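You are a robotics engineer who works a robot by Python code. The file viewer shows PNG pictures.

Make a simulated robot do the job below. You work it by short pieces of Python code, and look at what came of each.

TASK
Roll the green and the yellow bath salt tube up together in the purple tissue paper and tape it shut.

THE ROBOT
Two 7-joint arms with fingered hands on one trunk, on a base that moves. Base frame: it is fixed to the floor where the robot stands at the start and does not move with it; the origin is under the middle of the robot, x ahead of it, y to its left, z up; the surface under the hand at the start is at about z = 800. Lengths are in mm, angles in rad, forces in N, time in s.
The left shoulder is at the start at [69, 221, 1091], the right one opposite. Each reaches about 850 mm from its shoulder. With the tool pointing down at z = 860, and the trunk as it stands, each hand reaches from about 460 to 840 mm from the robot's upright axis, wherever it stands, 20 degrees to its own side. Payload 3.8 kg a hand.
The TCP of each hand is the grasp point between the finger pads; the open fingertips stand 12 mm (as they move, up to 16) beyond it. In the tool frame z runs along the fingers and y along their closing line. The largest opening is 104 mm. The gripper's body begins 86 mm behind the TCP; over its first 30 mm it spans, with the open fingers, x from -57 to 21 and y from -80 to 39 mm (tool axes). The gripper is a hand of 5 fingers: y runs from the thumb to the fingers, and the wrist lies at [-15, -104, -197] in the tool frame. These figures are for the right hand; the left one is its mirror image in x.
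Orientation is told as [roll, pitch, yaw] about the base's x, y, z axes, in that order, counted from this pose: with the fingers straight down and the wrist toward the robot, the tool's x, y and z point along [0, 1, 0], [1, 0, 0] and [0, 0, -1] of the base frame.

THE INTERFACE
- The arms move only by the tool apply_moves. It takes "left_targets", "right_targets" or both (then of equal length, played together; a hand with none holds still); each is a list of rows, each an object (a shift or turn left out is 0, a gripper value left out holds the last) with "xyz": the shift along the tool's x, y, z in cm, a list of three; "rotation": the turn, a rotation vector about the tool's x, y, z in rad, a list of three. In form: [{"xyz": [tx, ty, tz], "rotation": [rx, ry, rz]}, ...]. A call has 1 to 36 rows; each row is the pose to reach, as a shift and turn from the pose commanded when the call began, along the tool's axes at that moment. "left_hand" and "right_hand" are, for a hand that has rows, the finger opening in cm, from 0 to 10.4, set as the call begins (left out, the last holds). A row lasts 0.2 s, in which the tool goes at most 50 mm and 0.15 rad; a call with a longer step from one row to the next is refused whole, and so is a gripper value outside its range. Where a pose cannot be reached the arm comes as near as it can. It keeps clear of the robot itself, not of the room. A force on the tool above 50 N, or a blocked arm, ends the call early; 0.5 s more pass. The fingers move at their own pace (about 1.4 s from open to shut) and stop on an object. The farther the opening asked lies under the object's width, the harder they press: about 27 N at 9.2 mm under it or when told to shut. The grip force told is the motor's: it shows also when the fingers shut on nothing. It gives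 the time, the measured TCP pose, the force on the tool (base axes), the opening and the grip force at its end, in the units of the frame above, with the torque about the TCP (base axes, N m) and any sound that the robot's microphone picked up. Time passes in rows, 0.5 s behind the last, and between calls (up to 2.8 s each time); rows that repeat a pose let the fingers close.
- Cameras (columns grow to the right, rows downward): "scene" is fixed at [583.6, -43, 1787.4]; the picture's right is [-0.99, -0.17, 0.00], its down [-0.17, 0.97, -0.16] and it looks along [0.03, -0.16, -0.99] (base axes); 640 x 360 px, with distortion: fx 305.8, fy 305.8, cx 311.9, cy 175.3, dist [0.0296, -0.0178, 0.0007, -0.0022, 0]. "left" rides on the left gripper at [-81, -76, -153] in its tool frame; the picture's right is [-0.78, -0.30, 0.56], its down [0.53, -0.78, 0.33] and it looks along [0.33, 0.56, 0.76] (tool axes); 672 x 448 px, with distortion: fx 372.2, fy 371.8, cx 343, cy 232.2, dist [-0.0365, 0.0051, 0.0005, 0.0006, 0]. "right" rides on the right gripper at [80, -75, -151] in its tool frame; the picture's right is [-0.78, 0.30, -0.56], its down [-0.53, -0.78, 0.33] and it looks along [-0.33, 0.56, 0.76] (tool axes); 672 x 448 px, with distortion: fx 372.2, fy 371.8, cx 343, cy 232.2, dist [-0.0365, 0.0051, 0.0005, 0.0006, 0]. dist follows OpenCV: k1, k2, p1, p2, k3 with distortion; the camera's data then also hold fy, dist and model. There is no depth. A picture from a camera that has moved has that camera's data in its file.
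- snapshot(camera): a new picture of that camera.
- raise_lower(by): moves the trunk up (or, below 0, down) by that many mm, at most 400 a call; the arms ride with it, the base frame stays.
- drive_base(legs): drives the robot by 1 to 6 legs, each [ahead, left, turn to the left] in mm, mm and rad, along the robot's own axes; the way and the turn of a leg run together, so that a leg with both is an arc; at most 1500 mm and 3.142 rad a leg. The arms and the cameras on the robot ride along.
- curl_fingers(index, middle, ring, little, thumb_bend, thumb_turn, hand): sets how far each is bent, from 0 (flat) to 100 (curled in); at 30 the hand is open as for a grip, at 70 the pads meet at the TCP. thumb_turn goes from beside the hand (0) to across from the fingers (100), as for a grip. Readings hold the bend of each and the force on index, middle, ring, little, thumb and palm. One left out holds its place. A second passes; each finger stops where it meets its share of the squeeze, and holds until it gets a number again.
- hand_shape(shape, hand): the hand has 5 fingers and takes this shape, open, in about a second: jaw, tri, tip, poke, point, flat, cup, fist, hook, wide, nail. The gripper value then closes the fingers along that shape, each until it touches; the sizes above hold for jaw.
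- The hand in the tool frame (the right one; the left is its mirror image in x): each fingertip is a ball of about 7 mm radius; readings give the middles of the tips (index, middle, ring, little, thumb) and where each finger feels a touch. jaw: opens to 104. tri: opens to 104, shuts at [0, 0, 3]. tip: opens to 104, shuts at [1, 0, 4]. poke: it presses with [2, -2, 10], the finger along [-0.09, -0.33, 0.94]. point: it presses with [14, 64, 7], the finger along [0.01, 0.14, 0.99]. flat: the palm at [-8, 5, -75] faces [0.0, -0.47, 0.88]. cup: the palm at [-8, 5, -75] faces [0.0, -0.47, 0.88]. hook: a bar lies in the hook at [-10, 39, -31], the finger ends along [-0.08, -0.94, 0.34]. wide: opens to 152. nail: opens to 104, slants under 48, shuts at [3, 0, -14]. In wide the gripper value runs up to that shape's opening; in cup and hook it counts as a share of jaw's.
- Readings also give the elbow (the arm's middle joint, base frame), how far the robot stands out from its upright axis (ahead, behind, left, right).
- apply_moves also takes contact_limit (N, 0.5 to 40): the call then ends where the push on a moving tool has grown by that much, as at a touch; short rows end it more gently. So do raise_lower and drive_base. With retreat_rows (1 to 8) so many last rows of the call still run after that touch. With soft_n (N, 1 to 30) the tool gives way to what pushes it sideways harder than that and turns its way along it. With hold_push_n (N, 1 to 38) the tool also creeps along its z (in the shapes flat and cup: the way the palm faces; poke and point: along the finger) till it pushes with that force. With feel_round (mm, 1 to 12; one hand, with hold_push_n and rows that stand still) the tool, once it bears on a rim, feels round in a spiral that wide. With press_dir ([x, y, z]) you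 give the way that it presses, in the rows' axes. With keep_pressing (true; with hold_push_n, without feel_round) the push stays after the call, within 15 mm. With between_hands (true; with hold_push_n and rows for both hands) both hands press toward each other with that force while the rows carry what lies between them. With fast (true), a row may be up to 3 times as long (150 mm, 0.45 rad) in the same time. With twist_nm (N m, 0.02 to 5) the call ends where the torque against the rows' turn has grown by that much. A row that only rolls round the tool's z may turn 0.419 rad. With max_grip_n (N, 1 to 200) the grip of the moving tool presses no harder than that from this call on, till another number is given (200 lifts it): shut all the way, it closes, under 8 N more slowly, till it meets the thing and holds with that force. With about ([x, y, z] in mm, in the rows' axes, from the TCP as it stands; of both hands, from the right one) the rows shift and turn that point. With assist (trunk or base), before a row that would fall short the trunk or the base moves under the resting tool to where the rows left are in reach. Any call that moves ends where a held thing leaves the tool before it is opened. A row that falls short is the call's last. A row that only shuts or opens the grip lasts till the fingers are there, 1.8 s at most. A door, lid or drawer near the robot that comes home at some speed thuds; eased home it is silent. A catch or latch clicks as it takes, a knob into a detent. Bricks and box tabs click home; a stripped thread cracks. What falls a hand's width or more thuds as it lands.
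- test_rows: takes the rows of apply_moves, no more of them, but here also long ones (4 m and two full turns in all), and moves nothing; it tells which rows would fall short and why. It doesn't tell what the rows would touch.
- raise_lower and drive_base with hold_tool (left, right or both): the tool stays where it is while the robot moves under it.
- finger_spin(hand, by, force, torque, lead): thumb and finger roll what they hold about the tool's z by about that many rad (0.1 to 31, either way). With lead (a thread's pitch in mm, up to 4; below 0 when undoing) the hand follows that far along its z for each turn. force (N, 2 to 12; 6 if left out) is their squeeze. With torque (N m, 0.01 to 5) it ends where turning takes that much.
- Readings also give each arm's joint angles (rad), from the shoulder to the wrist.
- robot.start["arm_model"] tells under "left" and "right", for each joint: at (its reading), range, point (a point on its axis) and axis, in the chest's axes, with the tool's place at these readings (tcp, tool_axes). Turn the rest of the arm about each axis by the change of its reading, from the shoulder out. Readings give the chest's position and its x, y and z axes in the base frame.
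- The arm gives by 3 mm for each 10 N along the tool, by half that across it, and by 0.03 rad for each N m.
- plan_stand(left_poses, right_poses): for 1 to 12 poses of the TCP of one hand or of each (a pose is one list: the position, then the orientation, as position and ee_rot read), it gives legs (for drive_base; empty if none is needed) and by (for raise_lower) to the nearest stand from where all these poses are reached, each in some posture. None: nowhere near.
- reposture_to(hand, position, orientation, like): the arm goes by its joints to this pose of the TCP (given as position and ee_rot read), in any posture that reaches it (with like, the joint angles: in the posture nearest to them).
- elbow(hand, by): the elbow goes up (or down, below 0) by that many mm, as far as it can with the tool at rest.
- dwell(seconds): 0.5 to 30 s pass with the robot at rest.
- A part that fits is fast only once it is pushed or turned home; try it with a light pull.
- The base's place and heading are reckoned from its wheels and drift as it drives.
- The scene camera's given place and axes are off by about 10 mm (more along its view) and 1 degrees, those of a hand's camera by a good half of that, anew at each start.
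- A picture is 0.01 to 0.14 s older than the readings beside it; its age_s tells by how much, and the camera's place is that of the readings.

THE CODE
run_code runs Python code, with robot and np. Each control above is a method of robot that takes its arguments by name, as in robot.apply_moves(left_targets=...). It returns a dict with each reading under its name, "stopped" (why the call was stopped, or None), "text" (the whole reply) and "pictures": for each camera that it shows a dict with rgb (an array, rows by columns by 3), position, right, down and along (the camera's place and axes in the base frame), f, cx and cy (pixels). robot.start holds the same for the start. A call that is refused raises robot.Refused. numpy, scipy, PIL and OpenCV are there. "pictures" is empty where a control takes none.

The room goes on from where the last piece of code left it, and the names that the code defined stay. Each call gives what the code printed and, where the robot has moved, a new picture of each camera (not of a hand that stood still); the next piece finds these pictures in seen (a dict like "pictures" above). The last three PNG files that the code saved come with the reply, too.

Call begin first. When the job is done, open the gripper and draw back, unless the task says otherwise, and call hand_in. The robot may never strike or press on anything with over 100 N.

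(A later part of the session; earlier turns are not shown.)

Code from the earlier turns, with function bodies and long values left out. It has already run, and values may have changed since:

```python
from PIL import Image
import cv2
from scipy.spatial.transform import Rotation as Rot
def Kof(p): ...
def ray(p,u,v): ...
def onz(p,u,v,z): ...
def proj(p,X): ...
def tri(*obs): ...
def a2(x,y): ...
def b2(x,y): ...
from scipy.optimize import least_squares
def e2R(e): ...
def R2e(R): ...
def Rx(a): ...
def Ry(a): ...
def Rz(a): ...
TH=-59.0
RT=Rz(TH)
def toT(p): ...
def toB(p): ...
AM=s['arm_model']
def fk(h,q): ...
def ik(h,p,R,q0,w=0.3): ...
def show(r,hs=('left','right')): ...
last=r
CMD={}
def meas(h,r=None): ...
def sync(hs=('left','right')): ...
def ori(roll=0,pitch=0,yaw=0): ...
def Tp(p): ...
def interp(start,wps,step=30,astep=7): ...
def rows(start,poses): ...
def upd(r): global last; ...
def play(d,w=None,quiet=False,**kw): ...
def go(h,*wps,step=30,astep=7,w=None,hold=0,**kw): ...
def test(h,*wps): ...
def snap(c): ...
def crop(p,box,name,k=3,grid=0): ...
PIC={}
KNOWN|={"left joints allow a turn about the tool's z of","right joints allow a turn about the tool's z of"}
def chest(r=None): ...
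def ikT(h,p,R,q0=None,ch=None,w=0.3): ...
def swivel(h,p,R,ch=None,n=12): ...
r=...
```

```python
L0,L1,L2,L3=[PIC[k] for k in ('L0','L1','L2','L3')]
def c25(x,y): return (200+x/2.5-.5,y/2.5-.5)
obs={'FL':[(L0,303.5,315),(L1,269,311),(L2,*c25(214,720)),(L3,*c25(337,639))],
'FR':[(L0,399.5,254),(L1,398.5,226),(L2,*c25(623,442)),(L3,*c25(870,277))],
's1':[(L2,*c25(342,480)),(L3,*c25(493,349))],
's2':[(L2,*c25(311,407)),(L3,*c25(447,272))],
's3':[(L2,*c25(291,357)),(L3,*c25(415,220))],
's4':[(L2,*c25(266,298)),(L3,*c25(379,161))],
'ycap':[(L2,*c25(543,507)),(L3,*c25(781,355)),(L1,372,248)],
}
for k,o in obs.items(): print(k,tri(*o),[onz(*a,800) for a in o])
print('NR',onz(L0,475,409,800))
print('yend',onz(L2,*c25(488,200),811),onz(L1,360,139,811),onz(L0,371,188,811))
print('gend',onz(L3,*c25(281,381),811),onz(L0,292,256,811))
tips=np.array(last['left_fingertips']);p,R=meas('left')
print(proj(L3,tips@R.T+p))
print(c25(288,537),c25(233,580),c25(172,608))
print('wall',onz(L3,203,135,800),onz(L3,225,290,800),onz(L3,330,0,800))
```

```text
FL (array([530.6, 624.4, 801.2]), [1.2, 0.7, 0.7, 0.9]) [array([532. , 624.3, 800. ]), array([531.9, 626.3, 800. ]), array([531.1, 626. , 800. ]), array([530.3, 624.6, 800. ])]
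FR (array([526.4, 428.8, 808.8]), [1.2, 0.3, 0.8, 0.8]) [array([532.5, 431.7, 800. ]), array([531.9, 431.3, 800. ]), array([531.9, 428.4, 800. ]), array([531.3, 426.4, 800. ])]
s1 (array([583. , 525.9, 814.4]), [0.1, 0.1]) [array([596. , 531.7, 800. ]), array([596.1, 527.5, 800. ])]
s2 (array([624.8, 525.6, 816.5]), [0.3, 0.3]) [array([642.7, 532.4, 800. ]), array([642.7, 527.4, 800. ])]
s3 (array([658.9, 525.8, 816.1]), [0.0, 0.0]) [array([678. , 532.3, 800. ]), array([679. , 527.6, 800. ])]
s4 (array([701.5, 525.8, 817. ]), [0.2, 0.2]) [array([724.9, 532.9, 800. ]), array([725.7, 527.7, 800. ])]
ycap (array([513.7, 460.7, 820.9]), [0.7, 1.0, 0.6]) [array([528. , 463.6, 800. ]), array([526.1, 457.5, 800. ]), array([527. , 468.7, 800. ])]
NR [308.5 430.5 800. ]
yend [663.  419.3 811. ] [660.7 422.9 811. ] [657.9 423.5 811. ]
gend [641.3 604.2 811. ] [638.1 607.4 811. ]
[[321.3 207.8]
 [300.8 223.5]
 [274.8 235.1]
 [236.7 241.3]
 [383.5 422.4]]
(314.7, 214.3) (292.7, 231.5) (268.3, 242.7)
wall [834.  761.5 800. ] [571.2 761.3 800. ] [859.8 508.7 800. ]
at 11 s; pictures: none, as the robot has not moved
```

```python
CAL={'left':[L0,L1,L2,L3],'right':[]}
for wp in [([380,520,920],ori(0,0,-35)),([330,470,920],ori(0,-20,-20)),([400,450,930],ori(0,10,25)),([340,380,900],ori(0,-10,10))]:
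    q,e,pts=ikT('left',*wp)
    print('pred elbow',pts[3],e)
    if pts[3][1]>670 or e>3: continue
    r=go('left',wp);CAL['left'].append(snap('left'))
    if toT(r['left_elbow'])[1]>670: break
r=go('left',([390,330,830],ori()))
r=go('left',([390,330,795],ori()),step=3,contact_limit=2)
print(r['text'])
Image.fromarray(np.vstack([np.hstack([c['rgb'] for c in CAL['left'][-4:-2]]),np.hstack([c['rgb'] for c in CAL['left'][-2:]])])).save('a.png')
```

```text
pred elbow [ 40.2 647.3 926.7] 0.00035535987683306614
t 12.9 stopped: None | base [107.6, 286.5, -1.04] chest [125.0, 262.3, 1098.0]
  left T [379.8 520.7 920.3] rpy [  0.1  -0.3 -35.3] F [0.  0.6 0.2] w 103.7 gf 0.2 ff [0.1, 0.1, 0.0, 0.0, 0.0, 0.0] elb [ 37.1 651.6 929.4] q [0.845, 0.723, -0.143, 1.758, 1.073, -1.606, -0.244]
pred elbow [-52.2 613.8 847.3] 0.0007546277345933701
t 14.8 stopped: None | base [107.6, 286.5, -1.04] chest [125.0, 262.3, 1098.0]
  left T [330.  470.3 921. ] rpy [  0.1 -20.2 -20.1] F [-0.1  0.3 -0.6] w 103.7 gf 0.0 ff [0.0, 0.0, 0.0, 0.0, 0.0, 0.0] elb [-59.3 643.1 868.8] q [0.33, 0.658, 0.101, 2.304, 0.782, -1.302, 0.11]
pred elbow [109.1 582.5 949.7] 0.010557370025603453
t 16.9 stopped: None | base [107.6, 286.5, -1.04] chest [125.1, 262.1, 1098.0]
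  left T [400.  450.  929.9] rpy [ 0.  10.1 25.1] F [-0.4  0.   0.5] w 103.7 gf 0.1 ff [0.0, 0.0, 0.1, 0.0, 0.0, 0.0] elb [109.9 571.5 943.2] q [1.096, 0.431, -0.442, 1.705, 0.405, -2.011, 0.819]
pred elbow [ 50.8 598.8 892.9] 0.00047775613475453205
t 18.2 stopped: None | base [107.6, 286.6, -1.04] chest [124.9, 262.4, 1098.0]
  left T [340.2 380.  900.9] rpy [  0.3 -10.    9.9] F [-0.1  0.3  0.7] w 103.7 gf 0.2 ff [0.0, 0.0, 0.0, 0.1, 0.1, 0.0] elb [ 49.9 594.3 892.3] q [0.81, 0.532, -0.599, 2.206, 0.199, -1.801, 0.878]
t 19.6 stopped: None | base [107.6, 286.5, -1.04] chest [124.9, 262.5, 1098.2]
  left T [388.1 329.1 830.7] rpy [0.3 0.1 0. ] F [-0.1  0.9  0.4] w 103.7 gf 0.1 ff [0.0, 0.1, 0.0, 0.0, 0.0, 0.0] elb [ 74.9 555.  890.9] q [0.892, 0.398, -0.686, 1.834, 0.326, -1.611, 0.731]
TXT ["stopped in row 9 (left hand): the force on the tool changed by as much as was asked; the commanded pose now lies on the row's line, as far along as the tool got"]
t 21.8 stopped: stopped in row 9 (left hand): the force on the tool changed by as much as was asked; the commanded pose now lies on the row's line, as far along as the tool got | base [107.6, 286.5, -1.04] chest [124.9, 262.3, 1098.1]
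  left T [389.6 330.9 811.5] rpy [ 0.1 -0.1 -0.1] F [0.5 0.4 0.2] w 103.7 gf 0.2 ff [0.0, 0.0, 0.1, 0.0, 0.1, 0.0] elb [ 67.8 560.1 886.2] q [0.857, 0.407, -0.695, 1.82, 0.304, -1.557, 0.737]
time_s: 21.8
left_position: [484.3, -163.5, 811.5]
left_ee_rot: [0.001, -0.002, -1.031]
left_contact_force: [0.6, -0.2, 0.2]
left_ft_torque: [0.01, -0.01, 0.0]
left_gripper_width: 103.7
left_gripper_force: 0.2
left_shape: jaw
left_bend: [30.0, 30.0, 30.0, 30.0, 30.0, 97.0]
left_finger forces: [0.0, 0.0, 0.1, 0.0, 0.1, 0.0]
left_fingertips: [[-5.7, 58.3, 3.3], [11.4, 58.8, 4.4], [28.6, 59.4, -0.6], [42.7, 56.7, -19.0], [-0.2, -59.5, 1.9]]
left_joint angles: [0.857, 0.407, -0.695, 1.82, 0.304, -1.557, 0.737]
left_elbow: [515.0, 230.4, 886.2]
right_position: [46.5, -305.5, 1043.2]
right_ee_rot: [0.001, 0.001, -1.039]
right_contact_force: [1.1, 0.8, -0.6]
right_ft_torque: [0.0, 0.01, 0.02]
right_gripper_width: 103.8
right_gripper_force: 0.0
right_shape: jaw
right_bend: [30.0, 30.0, 30.0, 30.0, 30.0, 97.0]
right_finger forces: [0.1, 0.1, 0.1, 0.0, 0.0, 0.1]
right_fingertips: [[5.9, 58.4, 2.9], [-11.0, 59.1, 4.2], [-27.7, 59.0, 0.6], [-43.5, 56.7, -18.6], [0.2, -59.1, 1.7]]
right_joint angles: [0.361, 1.738, 0.227, 2.059, 1.578, -1.264, 0.546]
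right_elbow: [-281.3, -46.0, 1150.6]
left joints allow a turn about the tool's z of: [2.618, -0.873]
trunk travel left (down, up): [-175.0, 282.0]
robot x, y, heading: [107.6, 286.5, -1.04]
stands out: [655.0, 349.0, 393.0, 579.0]
chest position: [124.9, 262.3, 1098.1]
chest axes: [[0.4955, -0.8437, -0.2064], [0.8623, 0.5064, 0.0001], [0.1044, -0.178, 0.9785]]
stopped in row 9 (left hand): the force on the tool changed by as much as was asked; the commanded pose now lies on the row's line, as far along as the tool got
at 22 s; pictures: scene, left, a.png
```

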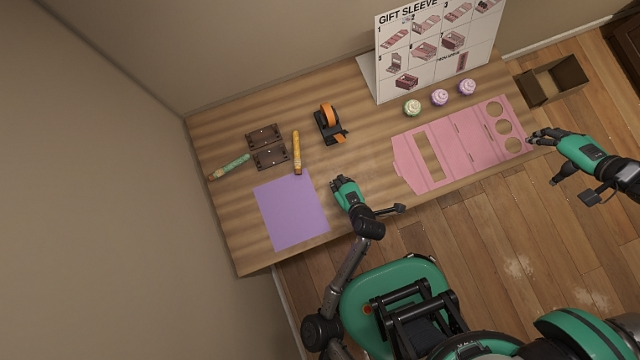

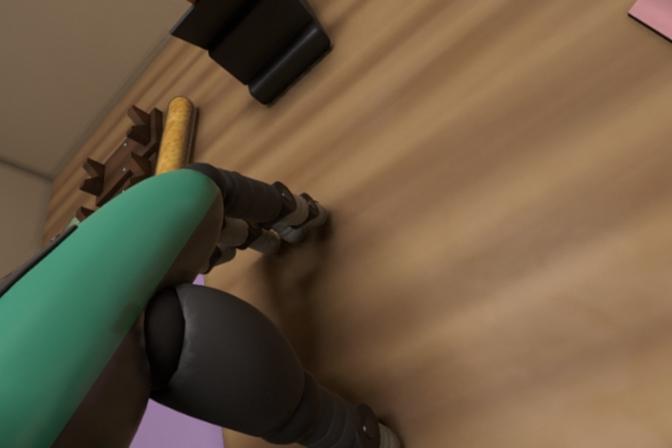

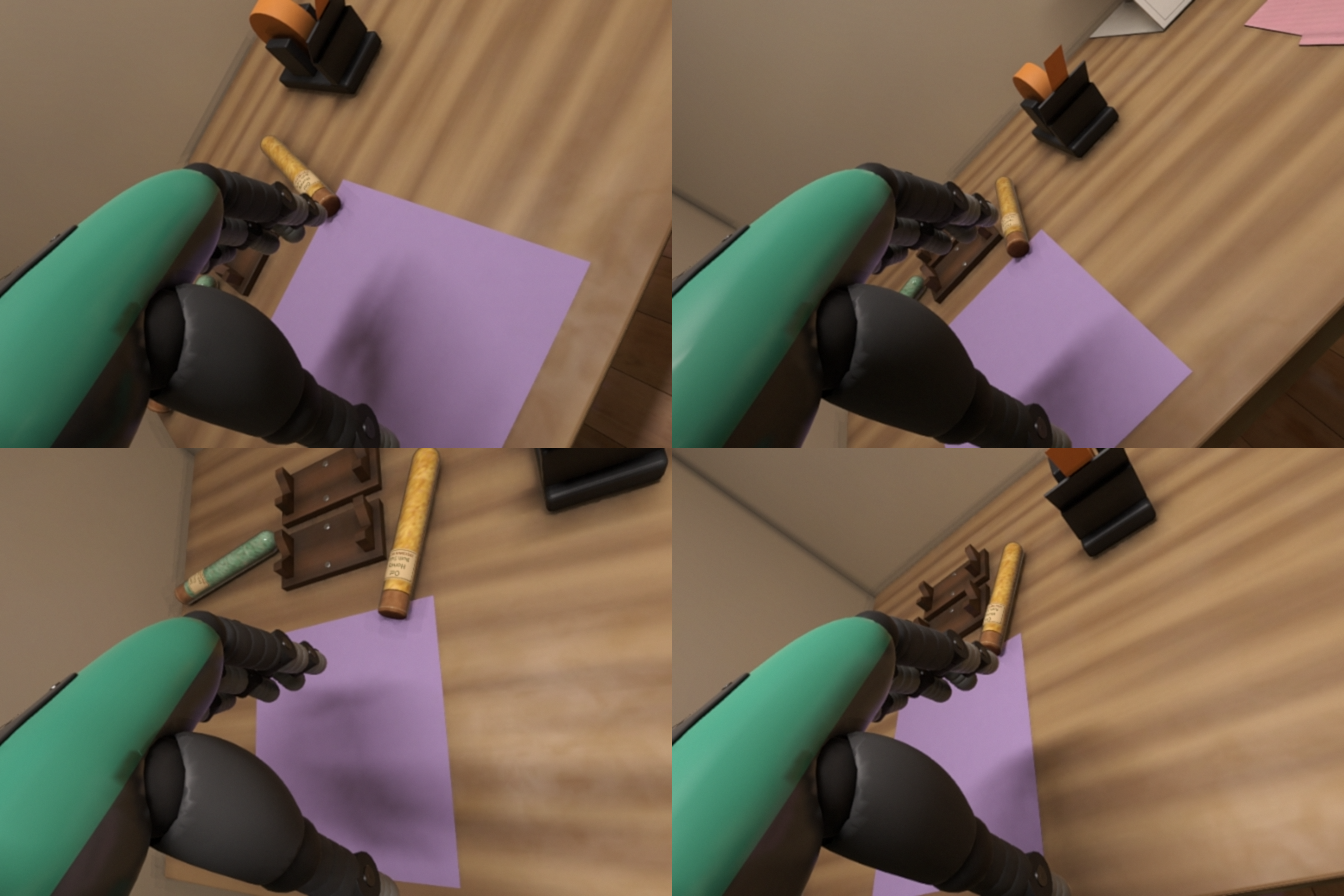

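```python
r=go('left',([390,331,900],ori()),([330,620,930],ori(0,-15,0)))
for wp in [([330,100,1000],ori()),([420,250,980],ori(0,0,20)),([400,360,950],ori(0,0,45)),([370,380,930],ori(0,-10,20)),([330,340,900],ori(0,-20,60))]:
    q,e,pts=ikT('right',*wp)
    print('pred elbow',pts[3],e)
    if e>3: continue
    r=go('right',wp);CAL['right'].append(snap('right'))
Image.fromarray(np.vstack([np.hstack([c['rgb'] for c in CAL['right'][-4:-2]]),np.hstack([c['rgb'] for c in CAL['right'][-2:]])])).save('a.png')
```

```text
t 25.5 stopped: None | base [107.6, 286.5, -1.04] chest [125.1, 262.1, 1097.6]
  left T [330.9 619.1 928.5] rpy [  0.1 -15.   -0.1] F [ 0.1 -0.5 -0.3] w 103.7 gf 0.2 ff [0.1, 0.0, 0.0, 0.0, 0.1, 0.0] elb [-90.6 694.  914.7] q [0.195, 0.89, 0.368, 2.169, 0.841, -1.312, 0.267]
pred elbow [  12.4 -149.9 1285.8] 0.002769866822828224
t 27.7 stopped: None | base [107.6, 286.6, -1.04] chest [125.7, 263.0, 1100.2]
  right T [330.5  98.9 999.8] rpy [ 0.2  0.  -0.1] F [ 0.5 -0.4  0.5] w 103.8 gf 0.1 ff [0.0, 0.1, 0.0, 0.1, 0.0, 0.0] elb [  17.4 -162.8 1272.8] q [-0.38, 2.402, 0.796, 2.065, 1.55, -0.974, 1.227]
pred elbow [ 126.4 -120.2 1149.6] 34.842454021611424
pred elbow [ 126.9 -120.5 1146.3] 89.51407499618848
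pred elbow [ 127.1 -120.8 1144.9] 97.13317462949658
pred elbow [ 127.3 -121.8 1140.9] 18.953622729748005
Traceback (most recent call last):
  File "code11", line 8, in <module>
    Image.fromarray(np.vstack([np.hstack([c['rgb'] for c in CAL['right'][-4:-2]]),np.hstack([c['rgb'] for c in CAL['right'][-2:]])])).save('a.png')
                               ~~~~~~~~~^^^^^^^^^^^^^^^^^^^^^^^^^^^^^^^^^^^^^^^^^
ValueError: need at least one array to concatenate
at 28 s; pictures: scene, right, left
```

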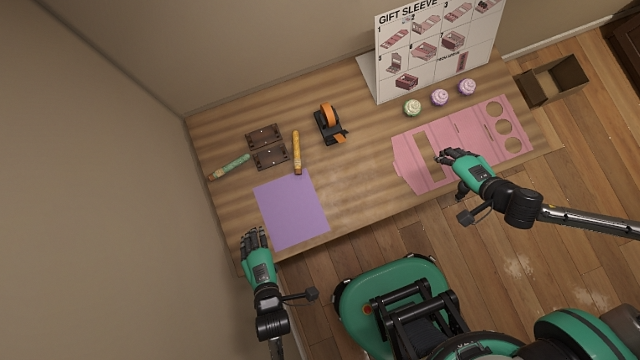

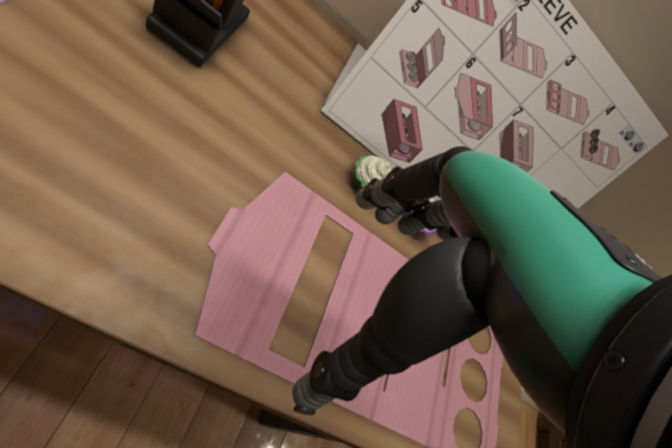

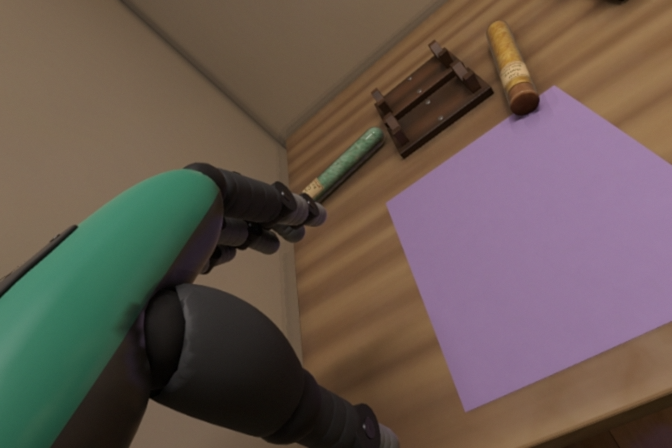

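```python
print(last['stands out'],last['robot x, y, heading'],toT([*last['robot x, y, heading'][:2],0]))
PIC['L4']=Tp(seen['left']);CAL['left'].append(PIC['L4'])
r=upd(robot.elbow(hand='left',by=-90));show(r,['left']);print(r['stands out'])
```

```text
[598.0, 349.0, 528.0, 479.0] [107.6, 286.6, -1.04] [-190.2  239.8    0. ]
t 29.0 stopped: None | base [107.6, 286.5, -1.04] chest [126.1, 259.4, 1099.1]
  left T [331.1 619.  928.9] rpy [ -0.1 -15.1  -0.1] F [-0.6  0.5 -0.1] w 103.7 gf 0.0 ff [0.0, 0.1, 0.0, 0.0, 0.0, 0.0] elb [-19.1 569.6 836.7] q [0.485, 0.332, 0.457, 2.168, 0.517, -1.658, -0.157]
[598.0, 349.0, 445.0, 480.0]
at 29 s; pictures: scene
```

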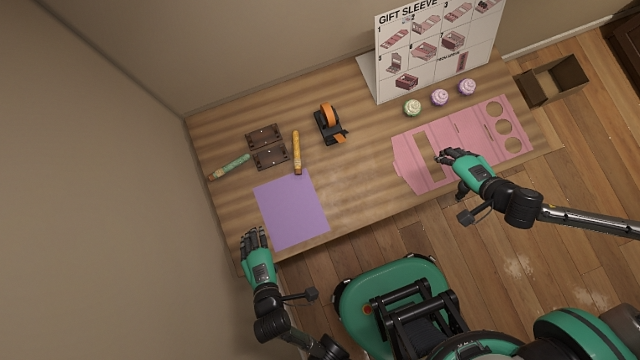

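```python
NOM={'left':None,'right':None}
def edgepts(p):
    a=p['rgb'].astype(np.float32)
    a=cv2.GaussianBlur(a,(0,0),0.8)
    pur=(a[...,2]-a[...,1])/(a.sum(2)/3+1)
    m=((pur>0.1)&(a.sum(2)>200)).astype(np.uint8)
    m=cv2.morphologyEx(m,cv2.MORPH_OPEN,np.ones((5,5),np.uint8))
    wood=((pur<-0.15)&(a.sum(2)>200)&(a[...,0]>a[...,1])).astype(np.uint8)
    cs,_=cv2.findContours(m,cv2.RETR_EXTERNAL,cv2.CHAIN_APPROX_NONE)
    if not cs: return np.zeros((0,2))
    c=max(cs,key=cv2.contourArea)[:,0].astype(float)
    out=[]
    from scipy.ndimage import map_coordinates as mc
    d=a[...,2]-a[...,1]
    for i in range(0,len(c),6):
        t=c[(i+6)%len(c)]-c[i-6];
        if np.linalg.norm(t)<9: continue
        t/=np.linalg.norm(t);n=np.array([-t[1],t[0]])
        x=c[i]
        if not(8<x[0]<a.shape[1]-8 and 8<x[1]<a.shape[0]-8): continue
        if m[int(round(x[1]+5*n[1])),int(round(x[0]+5*n[0]))]: n=-n
        if not wood[int(round(x[1]+6*n[1])),int(round(x[0]+6*n[0]))]: continue
        ts=np.arange(-5,6.01,.25);v=mc(d,[x[1]+ts*n[1],x[0]+ts*n[0]],order=1)
        mid=(v[:4].mean()+v[-4:].mean())/2;j=np.argmax(v<mid)
        if j==0: continue
        tt=ts[j-1]+.25*(v[j-1]-mid)/(v[j-1]-v[j]);out.append(x+tt*n)
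    return np.array(out)
def fix(p,d):
    C=np.array([p['right'],p['down'],p['along']]).T
    q=dict(p);q['position']=p['position']+C@d[:3]
    C=C@Rot.from_rotvec(np.array(d[3:6])/200).as_matrix()
    q['right'],q['down'],q['along']=C.T
    return q
def onzs(p,uv,z):
    xy=cv2.undistortPoints(np.array(uv,float).reshape(-1,1,2),Kof(p),np.array(p['dist']))[:,0]
    D=xy[:,:1]*p['right']+xy[:,1:]*p['down']+p['along']
    return p['position']+D*((z-p['position'][2])/D[:,2])[:,None]
def rectres(X,c):
    Y=(X[:,:2]-c[:2])@Rz(c[2])[:2,:2]
    a=np.abs(Y[:,0])-c[3]/2;b=np.abs(Y[:,1])-c[4]/2
    return np.maximum(a,b)
EP=[edgepts(p) for p in CAL['left']];print([len(e) for e in EP])
tipuv=np.array([(314.7,214.3),(292.7,231.5),(268.3,242.7)])
tipsL=np.array([[-5.7,58.3,3.3],[11.4,58.8,4.4],[28.6,59.4,-0.6]])
pL,RL=meas('left');pp=snap('left')
def f(x):
    res=[rectres(onzs(fix(p,x[:6]),e,800.4),x[6:]) for p,e in zip(CAL['left'],EP)]
    res.append(2*(proj(fix(pp,x[:6]),tipsL@RL.T+pL)-tipuv).ravel())
    res.append(x[:6]/3)
    return np.concatenate(res)
o=least_squares(f,[0,0,0,0,0,0,420,527,0,220,195],loss='soft_l1',f_scale=0.7)
print(o.x,np.median(np.abs(o.fun)),o.fun[-12:-6]/2)
FIX={'left':o.x[:6],'right':np.zeros(6),'scene':np.zeros(6)};PAPER=o.x[6:]
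print([np.round(np.median(np.abs(rectres(onzs(fix(p,o.x[:6]),e,800.4),o.x[6:]))),2) for p,e in zip(CAL['left'],EP)])
```

```text
[65, 55, 78, 61, 88, 49, 86, 37, 108]
[  2.2  -5.9  11.1  -2.4   1.8   2.8 420.4 523.2  -0.3 218.9 190.2] 0.3100342656881594 [ 0.3  0.1  1.  -0.5 -1.9  0.8]
[np.float64(0.16), np.float64(0.32), np.float64(0.71), np.float64(0.91), np.float64(0.37), np.float64(0.22), np.float64(0.1), np.float64(0.51), np.float64(0.13)]
at 29 s; pictures: none, as the robot has not moved
```

```python
def snap(c):
    r=robot.snapshot(camera=c);return fix(Tp(r['pictures'][c]),FIX[c])
def sn(c): return fix(Tp(seen[c]),FIX[c])
CL=[fix(p,FIX['left']) for p in CAL['left']]
crop(CL[6],(160,0,460,190),'a.png',4,20)
crop(CL[8],(280,0,580,220),'b.png',4,20)
```

```text
at 29 s; pictures: a.png, b.png
```

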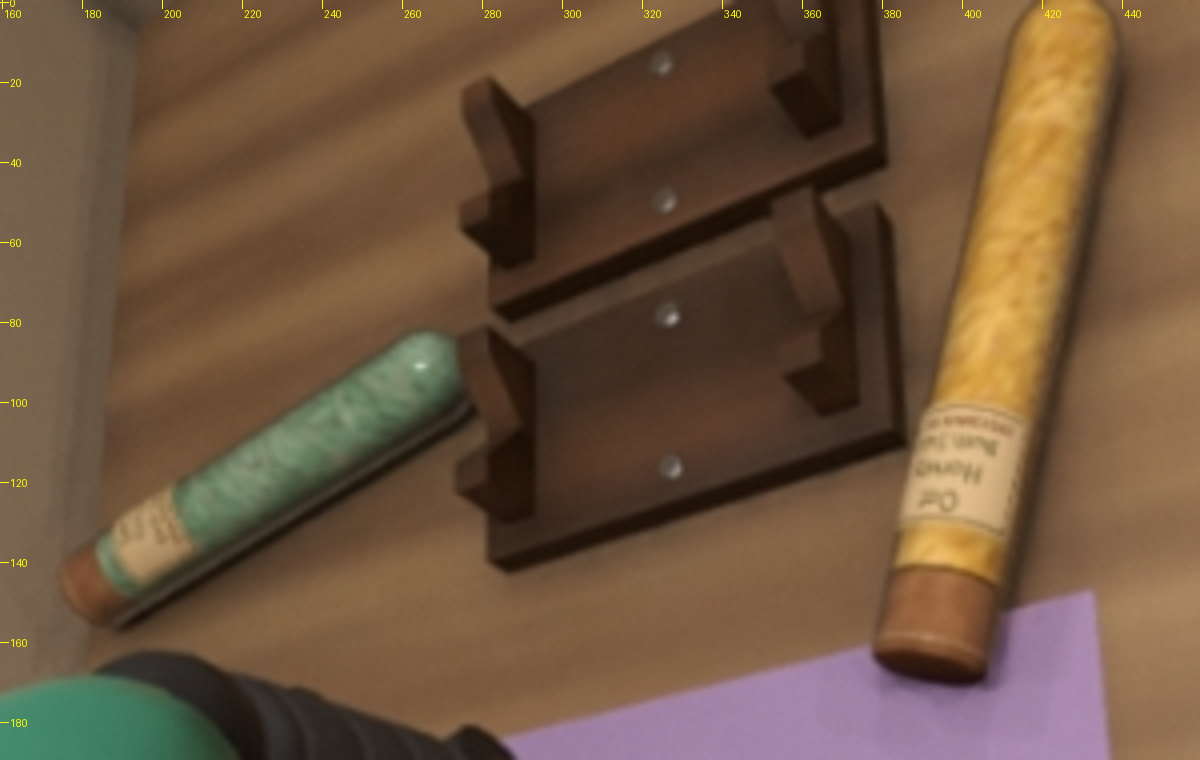

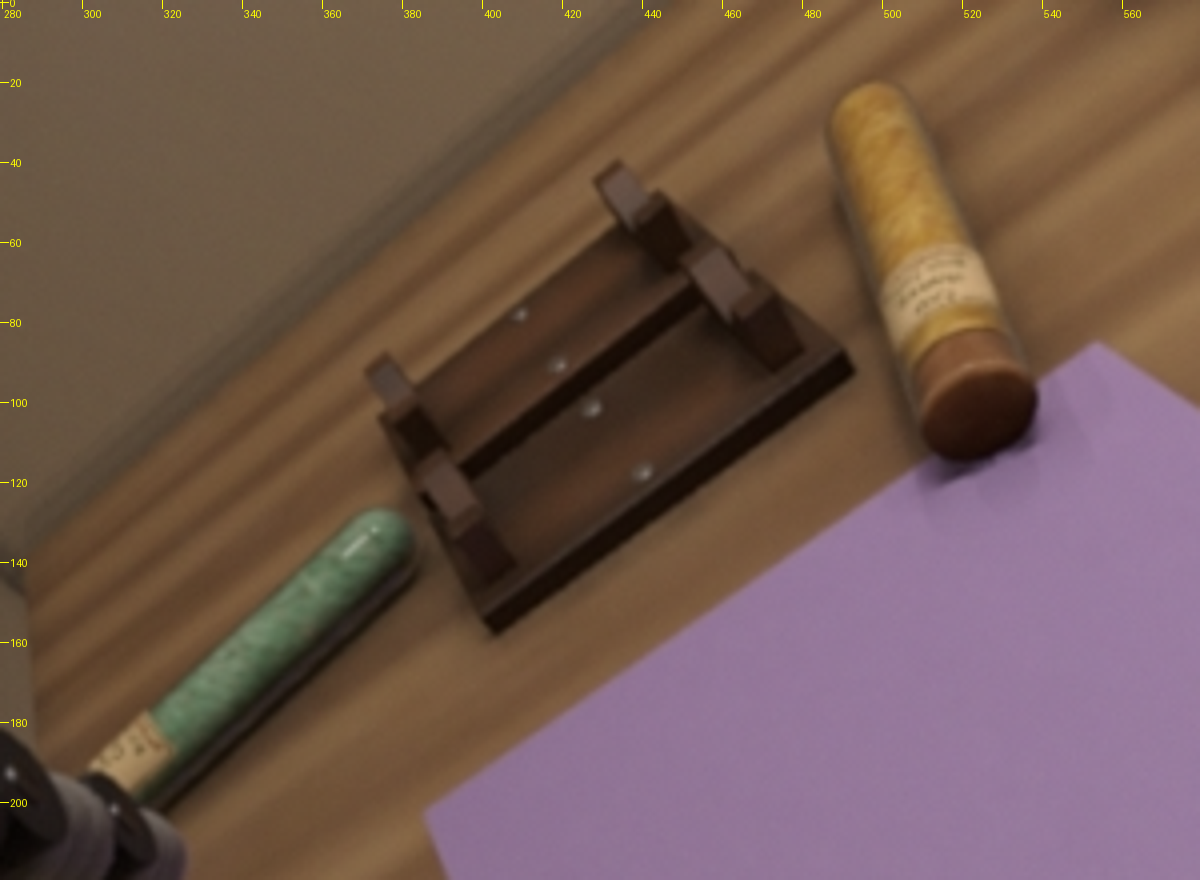

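```python
def A(x,y): return (160+x/4-.5,y/4-.5)
def B(x,y): return (280+x/4-.5,y/4-.5)
a,b=CL[6],CL[8]
print('g round centre',tri((a,*A(432,372)),(b,*B(378,546))),onz(a,*A(432,372),811.5),onz(b,*B(378,546),811.5))
print('g cap',onz(a,*A(88,597),811.5), 'sides',onz(a,*A(250,437),811.5),onz(a,*A(290,510),811.5))
print('y cap face',tri((b,*B(980,416)),(CL[3],*c25(782,358))),onz(b,*B(980,416),811.5),onz(a,*A(930,660),811.5))
print('y round',onz(a,*A(1063,48),811.5),onz(b,*B(872,127),811.5))
print('y sides',onz(a,*A(875,640),811.5),onz(a,*A(993,650),811.5), onz(a,*A(958,270),811.5),onz(a,*A(1075,285),811.5))
print('cradle',onz(a,*A(508,573),800),onz(a,*A(906,444),800),onz(a,*A(886,165),800),onz(b,*B(495,636),800),onz(b,*B(855,372),800))
print('cradle top',tri((a,*A(490,328)),(b,*B(440,449))),tri((a,*A(810,187)),(b,*B(720,244))))
print('wall',onz(a,*A(135,60),800),onz(a,*A(100,500),800),onz(b,300,400,800))
print('edge',onz(CL[4],660,253,800),onz(CL[4],572,446,800),onz(b,560,440,800),onz(b,670,394,800))
```

```text
g round centre (array([636.2, 595.9, 810.1]), [0.2, 0.2]) [634.7 594.4 811.5] [634.1 595.7 811.5]
g cap [606.6 731.6 811.5] sides [638.4 663.1 811.5] [609.6 645.7 811.5]
y cap face (array([513.7, 460.8, 815.5]), [0.1, 0.1]) [518.4 459.4 811.5] [518.5 460.  811.5]
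y round [651.2 418.8 811.5] [648.9 418.7 811.5]
y sides [525.9 472.  811.5] [517.3 446.4 811.5] [606.5 446.7 811.5] [593.  421.9 811.5]
cradle [575.8 578.  800. ] [576.2 466.  800. ] [650.3 465.7 800. ] [575.7 578.9 800. ] [575.7 466.4 800. ]
cradle top (array([626.9, 562.6, 827.8]), [0.7, 0.7]) (array([627.4, 472.4, 826.1]), [1.9, 1.9])
wall [822.1 743.4 800. ] [649.1 744.7 800. ] [374.2 757.8 800. ]
edge [281.3 410.9 800. ] [280.8 530.8 800. ] [279.1 573.9 800. ] [280.5 515.2 800. ]
at 29 s; pictures: none, as the robot has not moved
```

```python
c,C=chest()
ch=(c+[130,20,0],C)
print('right yellow');swivel('right',[556,448,815],ori(0,0,73),ch,8)
print('left yellow');swivel('left',[556,448,815],ori(0,0,-107),ch,8)
print('left green');swivel('left',[622,650,815],ori(0,0,12),ch,8)
print('right place');swivel('right',[380,320,815],ori(0,0,0),ch,8)
print('left place');swivel('left',[380,320,815],ori(0,0,0),ch,8)
```

```text
right yellow
[1.59, -0.27, -1.45, 0.48, 1.72, -0.95, -0.67] elb [ 279.7  144.5 1044.5] wr [ 539.8  343.7 1012.3]
[1.46, -0.33, -0.93, 0.48, -1.98, 1.08, 2.45] elb [ 271.1  153.8 1022.4] wr [ 539.9  343.7 1012.3]
[1.42, -0.35, -0.78, 0.48, -2.13, 1.11, 2.43] elb [ 267.7  158.5 1017.7] wr [ 539.9  343.7 1012.3]
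[1.4, -0.38, -0.65, 0.48, 0.88, -1.14, -0.73] elb [ 264.6  163.  1014.3] wr [ 539.8  343.7 1012.3]
left yellow
[1.23, 0.12, 0.01, 0.78, 0.71, -1.99, -1.73] elb [276.5 514.4 964.4] wr [ 601.   543.6 1012.2]
[1.29, 0.35, -0.55, 0.79, -1.83, 1.81, 1.53] elb [273.6 564.7 982.5] wr [ 600.9  543.5 1012.3]
[1.33, 0.4, -0.71, 0.79, -1.69, 1.75, 1.54] elb [273.7 575.3 991.7] wr [ 600.9  543.5 1012.3]
[1.87, 0.47, -2.14, 0.79, -0.46, 1.37, 1.33] elb [ 286.6  590.  1099.1] wr [ 600.9  543.5 1012.3]
left green
[1.28, -0.27, 1.03, 1.28, -0.62, -1.23, -0.62] elb [273.  426.4 965.7] wr [ 516.6  643.  1012.3]
[1.01, 0.01, 0.51, 1.28, -0.19, -1.36, -0.3] elb [241.4 496.3 906.6] wr [ 516.7  643.  1012.3]
[0.98, 0.71, -0.43, 1.28, -2.52, 1.22, -2.79] elb [194.6 662.3 946. ] wr [ 516.6  642.9 1012.2]
[1.25, 0.93, -0.99, 1.28, -2.23, 1.05, -2.59] elb [ 192.3  699.7 1007.2] wr [ 516.6  642.9 1012.2]
[1.72, 0.99, -1.73, 1.27, 1.2, -0.83, 0.7] elb [ 200.4  708.4 1076.6] wr [ 516.7  643.  1012.3]
[1.55, 0.99, -1.46, 1.28, -2.05, 0.91, -2.49] elb [ 196.4  708.8 1052.1] wr [ 516.6  642.9 1012.2]
right place
[1.58, 0.31, -1.64, 2.01, -2.44, 1.62, -1.44] elb [ 289.5  -23.4 1031.5] wr [ 275.5  305.  1012.3]
[1.73, 0.29, -1.77, 2.01, -2.34, 1.53, -1.34] elb [ 296.3  -18.1 1072.1] wr [ 275.6  305.  1012.3]
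[1.07, 0.24, -1.24, 2.01, -2.84, 1.83, -1.84] elb [235.8  -5.5 910.1] wr [ 275.6  305.  1012.3]
[0.9, 0.17, -1.1, 2.01, 0.13, -1.87, 1.14] elb [205.4  14.4 874.2] wr [ 275.6  305.  1012.3]
[0.53, -0.08, -0.84, 2.01, 2.84, 1.83, -2.42] elb [120.1  85.1 822.9] wr [ 275.6  305.  1012.3]
[0.24, -0.38, -0.69, 2.01, -0.64, -1.66, 0.38] elb [ 40.8 166.2 827.8] wr [ 275.5  305.  1012.3]
[0.24, -0.38, -0.69, 2.01, -0.64, -1.66, 0.38] elb [ 40.8 166.2 827.8] wr [ 275.5  305.  1012.3]
left place
[0.09, -0.38, -0.41, 2.29, -0.55, -1.62, 0.04] elb [  7.3 363.  823.2] wr [ 275.5  335.1 1012.3]
[0.15, -0.26, -0.43, 2.29, -0.47, -1.68, 0.15] elb [ 22.4 396.5 810.7] wr [ 275.5  335.  1012.3]
[0.27, -0.02, -0.51, 2.29, 2.84, 1.77, -2.77] elb [ 56.3 461.6 801.6] wr [ 275.4  335.  1012.2]
[-0.99, 2.55, 0.96, 2.29, 0.86, -1.2, 1.92] elb [ 258.7  623.9 1169.3] wr [ 275.5  335.  1012.3]
[0.81, 0.59, -0.95, 2.29, -2.84, 1.77, -2.03] elb [174.8 624.2 890.9] wr [ 275.4  335.  1012.2]
[1.28, 0.75, -1.37, 2.29, -2.59, 1.62, -1.7] elb [222.4 658.8 983.9] wr [ 275.4  335.  1012.2]
[1.58, 0.77, -1.65, 2.29, -2.48, 1.51, -1.54] elb [ 241.3  661.2 1042.5] wr [ 275.5  335.1 1012.2]
at 29 s; pictures: none, as the robot has not moved
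```

```python
def drive(a,l,t=0,**kw):
    r=upd(robot.drive_base(legs=[[a,l,t]],**kw));sync();show(r);print(r['stands out'],toT([*r['robot x, y, heading'][:2],0]),np.degrees(r['robot x, y, heading'][2])-TH);return r
def fitpaper(ps,c0,free=(0,1,2)):
    X=np.vstack([onzs(p,edgepts(p),800.4) for p in ps])
    c0=np.array(c0,float)
    def f(x):
        c=c0.copy();c[list(free)]=x;return rectres(X,c)
    o=least_squares(f,c0[list(free)],loss='soft_l1',f_scale=.7);c=c0.copy();c[list(free)]=o.x
    print('paper',c,'res',np.round(np.median(np.abs(o.fun)),2),len(X));return c
drive(140,20)
go('left',([430,600,940],ori(0,-5,0)))
pl=snap('left');fitpaper([pl],PAPER)
test('right',([480,300,1020],ori(0,0,40)),([543,452,900],ori(0,0,73)),([543,452,812],ori(0,0,73)))
```

```text
t 30.8 stopped: None | base [191.6, 178.7, -1.038] chest [209.3, 157.6, 1098.5]
  left T [464.1 637.2 930.6] rpy [  0.2 -15.1  -0.2] F [ 0.  -0.7  0. ] w 103.7 gf 0.0 ff [0.1, 0.1, 0.0, 0.0, 0.1, 0.1] elb [116.2 589.5 838.1] q [0.485, 0.337, 0.454, 2.168, 0.515, -1.658, -0.155]
  right T [ 462.9  116.5 1000.5] rpy [ 0.2 -0.1 -0.1] F [-0.6  0.2 -0.4] w 103.8 gf 0.1 ff [0.0, 0.0, 0.0, 0.0, 0.0, 0.0] elb [ 152.9 -145.4 1271.2] q [-0.375, 2.4, 0.798, 2.065, 1.553, -0.977, 1.223]
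[596.0, 380.0, 445.0, 479.0] [-54.5 256.3   0. ] -0.4730191345794523
t 31.7 stopped: None | base [191.5, 178.7, -1.038] chest [211.1, 157.0, 1097.2]
  left T [432.  600.3 939.2] rpy [ 0.  -4.8 -0. ] F [-0.2 -0.5 -0.8] w 103.7 gf 0.0 ff [0.1, 0.1, 0.0, 0.1, 0.0, 0.0] elb [133.7 601.  850.3] q [0.553, 0.396, 0.34, 2.234, 0.506, -1.922, 0.0]
paper [417.8 522.9  -0.4 218.9 190.2] res 0.07 71
right hand would fall short: row 4, 5, 6, 7, 8, 9, 10 (row 4: joint 2 at its end (1 is at the shoulder); short by 36.0 mm and 0.14 rad; another posture of the arm reaches the last pose; with assist the robot looks for a place from which the rows are in reach)
right fingertips at the last pose, as now bent (base frame): [[722.0, -214.0, 808.0], [727.0, -230.0, 807.0], [731.0, -247.0, 811.0], [733.0, -262.0, 830.0], [610.0, -248.0, 810.0]]
at 32 s; pictures: scene, right, left
```

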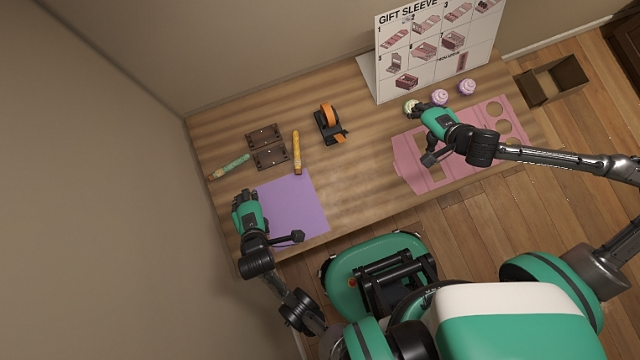

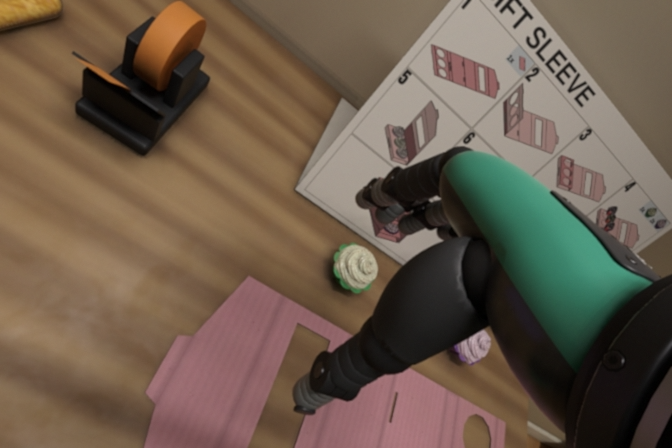

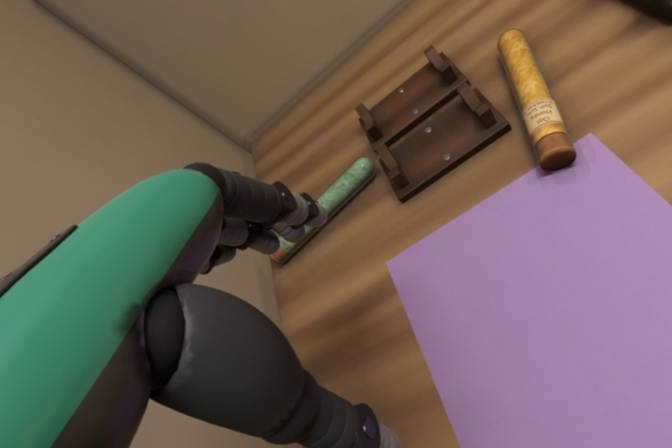

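```python
PAPER[:3]=[417.8,522.9,-0.4]
go('right',([420,120,1000],ori()))
r=upd(robot.elbow(hand='right',by=-220));show(r,['right'])
sync()
test('right',([400,300,980],ori(0,0,30)),([380,370,950],ori(0,0,50)))
```

```text
t 32.5 stopped: None | base [191.5, 178.8, -1.038] chest [210.8, 157.3, 1097.2]
  right T [ 420.7  119.1 1000.2] rpy [ 0.2 -0.2 -0.1] F [-0.6 -0.9 -0.8] w 103.8 gf 0.1 ff [0.0, 0.1, 0.1, 0.0, 0.1, 0.0] elb [ 131.  -157.  1276.3] q [-0.284, 2.339, 0.787, 2.224, 1.538, -1.019, 1.306]
t 34.3 stopped: None | base [191.5, 178.8, -1.038] chest [209.6, 155.6, 1096.2]
  right T [ 420.9  118.9 1000. ] rpy [ 0.2  0.  -0.1] F [-0.8  0.7 -0.3] w 103.8 gf 0.1 ff [0.1, 0.0, 0.1, 0.1, 0.1, 0.0] elb [ 186.8 -190.6 1133. ] q [-1.136, 2.145, 1.696, 2.22, 1.253, -1.518, 1.211]
right hand would fall short: row 4, 5, 6 (row 4: joint 2 at its end (1 is at the shoulder); short by 15.0 mm and 0.035 rad; another posture of the arm reaches the last pose; with assist the robot looks for a place from which the rows are in reach)
right fingertips at the last pose, as now bent (base frame): [[571.0, -138.0, 946.0], [570.0, -155.0, 945.0], [567.0, -172.0, 949.0], [563.0, -186.0, 968.0], [455.0, -126.0, 947.0]]
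at 34 s; pictures: scene, right
```

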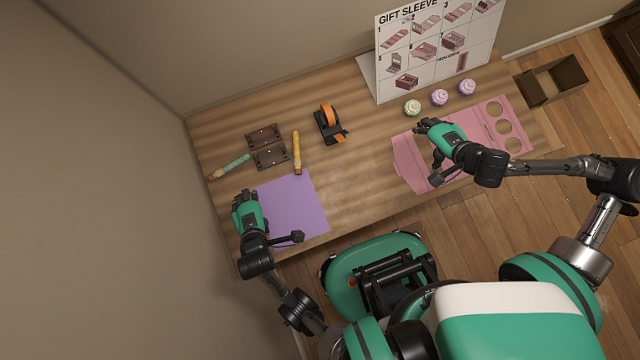

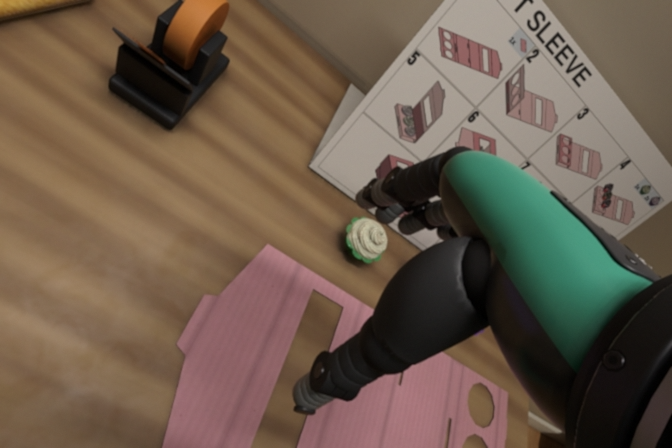

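```python
go('right',([360,-60,1060],ori(0,-15,0)))
def repost(h,p,R,like):
    r=upd(robot.reposture_to(hand=h,position=[float(x) for x in toB(p)],orientation=[float(x) for x in R2e(RT@R)],like=[float(x) for x in like]));sync([h]);show(r,[h]);return r
q,e,pts=ikT('right',[360,-60,1060],ori(0,-15,0),[1.6,0.9,-1.0,2.2,0.8,-1.6,0.9]);print(np.round(q,2).tolist(),e,pts[3])
swivel('right',[360,-60,1060],ori(0,-15,0))
```

```text
t 36.3 stopped: None | base [191.5, 178.8, -1.038] chest [210.1, 155.2, 1096.5]
  right T [ 360.2  -58.2 1059.8] rpy [ -0.3 -14.9   0.1] F [-0.3  0.3 -0.5] w 103.8 gf 0.1 ff [0.0, 0.0, 0.0, 0.0, 0.0, 0.0] elb [ -23.4 -252.6 1069.7] q [-0.768, 1.347, 1.578, 2.466, 1.384, -1.326, 0.682]
[0.67, 0.78, 0.41, 2.46, 0.98, -1.99, 0.42] 0.0016972339627146307 [ 122.  -176.8  922.4]
[1.33, 1.97, -0.64, 2.46, 1.53, -1.01, 0.72] elb [ -70.3 -236.  1152.5] wr [ 208.1  -75.1 1223.5]
[0.32, 1.15, 0.61, 2.46, -1.92, 1.65, -2.55] elb [  43.7 -235.1  987.4] wr [ 208.1  -75.  1223.5]
[1.25, 2.02, -0.58, 2.46, 1.56, -0.95, 0.72] elb [ -77.  -230.  1167.3] wr [ 208.1  -75.1 1223.5]
[0.4, 1.1, 0.56, 2.46, 1.19, -1.7, 0.57] elb [  55.1 -229.   975.9] wr [ 208.1  -75.1 1223.5]
[0.43, 1.07, 0.53, 2.46, -1.97, 1.73, -2.58] elb [  60.9 -225.6  970.3] wr [ 208.1  -75.1 1223.5]
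[0.46, 1.04, 0.51, 2.46, 1.16, -1.75, 0.55] elb [  66.8 -221.8  964.8] wr [ 208.1  -75.1 1223.5]
[1.14, 2.11, -0.5, 2.46, -1.54, 0.86, -2.42] elb [ -87.1 -217.5 1192.5] wr [ 208.1  -75.  1223.5]
[0.67, 0.78, 0.41, 2.46, 0.98, -1.99, 0.42] elb [ 122.  -176.8  922.4] wr [ 208.1  -75.1 1223.5]
at 36 s; pictures: scene, right
```

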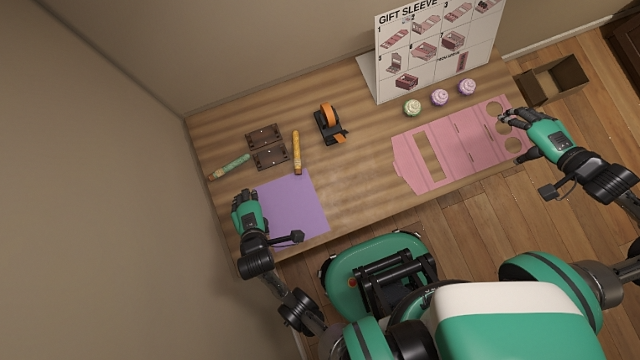

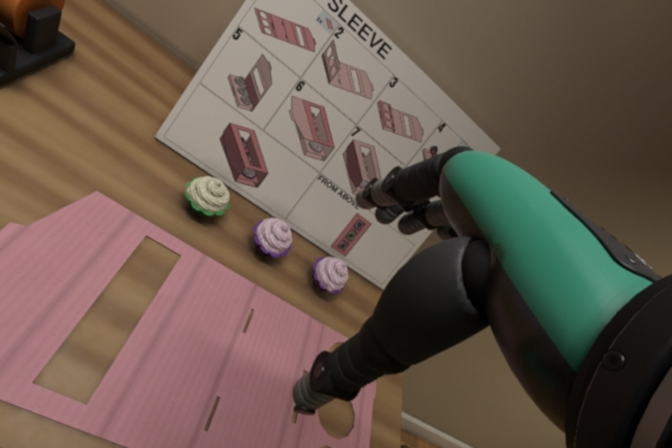

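```python
r=upd(robot.elbow(hand='right',by=-100));show(r,['right']);sync()
test('right',([380,100,1000],ori(0,-10,10)),([400,300,990],ori(0,0,30)),([380,370,950],ori(0,0,50)))
```

```text
t 38.3 stopped: None | base [191.5, 178.7, -1.038] chest [210.2, 157.2, 1099.0]
  right T [ 359.6  -59.2 1061.3] rpy [ -0.3 -14.9   0.1] F [-0.2 -0.8 -0.7] w 103.8 gf 0.1 ff [0.0, 0.0, 0.0, 0.1, 0.1, 0.0] elb [  60.7 -225.   972.7] q [0.422, 1.066, 0.527, 2.464, 1.162, -1.726, 0.557]
right hand would fall short: row 2 (row 2: joint 4 at its end (1 is at the shoulder); short by 39.0 mm and 0.035 rad; another posture of the arm reaches the last pose; with assist the robot looks for a place from which the rows are in reach)
right fingertips at the last pose, as now bent (base frame): [[572.0, -138.0, 948.0], [570.0, -155.0, 946.0], [567.0, -172.0, 950.0], [563.0, -187.0, 969.0], [455.0, -126.0, 948.0]]
at 38 s; pictures: scene
```

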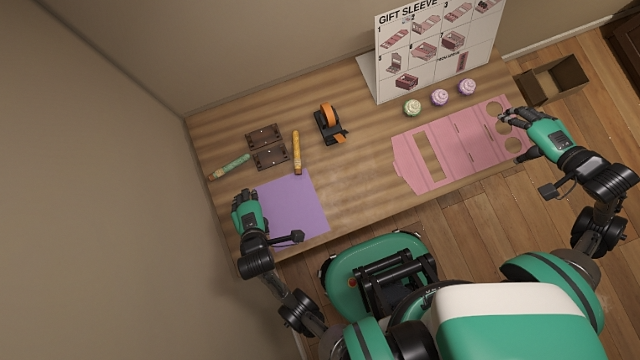

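```python
CAL['right']=[]
def rawsnap(c): return Tp(robot.snapshot(camera=c)['pictures'][c])
go('right',([430,20,1040],ori(0,-8,5)),([430,200,1000],ori(0,0,20)),([410,300,990],ori(0,0,30)));CAL['right'].append(rawsnap('right'))
go('right',([380,370,950],ori(0,0,55)));CAL['right'].append(rawsnap('right'))
go('right',([350,360,890],ori(0,-15,75)));CAL['right'].append(rawsnap('right'))
go('right',([400,400,920],ori(10,-10,30)));CAL['right'].append(rawsnap('right'))
def mosaic(ps,name='a.png'):
    ps=[p['rgb'] for p in ps]
    if len(ps)%2: ps.append(ps[0]*0)
    Image.fromarray(np.vstack([np.hstack(ps[i:i+2]) for i in range(0,len(ps),2)])).save(name)
mosaic(CAL['right'])
crop(CAL['right'][-1],(340,160,480,260),'b.png',6,10)
```

```text
t 41.8 stopped: None | base [191.6, 178.8, -1.038] chest [210.4, 155.3, 1098.7]
  right T [410.5 301.8 989.4] rpy [ 0.2 -0.2 29.8] F [0.4 0.2 0. ] w 103.8 gf 0.0 ff [0.1, 0.0, 0.0, 0.0, 0.0, 0.0] elb [ 281.7  -31.  1000.6] q [1.393, 0.314, -0.913, 2.007, 0.88, -1.761, 0.764]
t 43.1 stopped: None | base [191.5, 178.8, -1.038] chest [210.4, 155.4, 1099.1]
  right T [379.8 370.2 948.5] rpy [-0.1  0.1 55. ] F [-1.   0.5 -0.2] w 103.8 gf 0.1 ff [0.1, 0.0, 0.1, 0.1, 0.0, 0.0] elb [278.9  -2.6 983. ] q [1.344, 0.225, -1.007, 1.927, 0.974, -1.543, 0.44]
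t 44.2 stopped: None | base [191.5, 178.7, -1.038] chest [209.9, 155.3, 1099.1]
  right T [351.1 360.3 891.8] rpy [ -0.2 -15.1  75.2] F [ 0.6 -0.6  0.3] w 103.8 gf 0.0 ff [0.1, 0.1, 0.1, 0.0, 0.0, 0.0] elb [222.2 -72.1 922.6] q [1.044, 0.473, -0.979, 2.108, 1.073, -1.119, -0.005]
t 46.2 stopped: None | base [191.5, 178.8, -1.038] chest [210.0, 155.3, 1099.1]
  right T [399.8 401.8 920.6] rpy [ 10.3 -10.   29.8] F [ 0.5  0.4 -0.6] w 103.8 gf 0.1 ff [0.0, 0.0, 0.1, 0.1, 0.0, 0.1] elb [250.4  15.2 918.3] q [1.107, 0.162, -1.005, 1.991, 0.508, -1.487, 0.836]
at 46 s; pictures: scene, right, a.png, b.png
```

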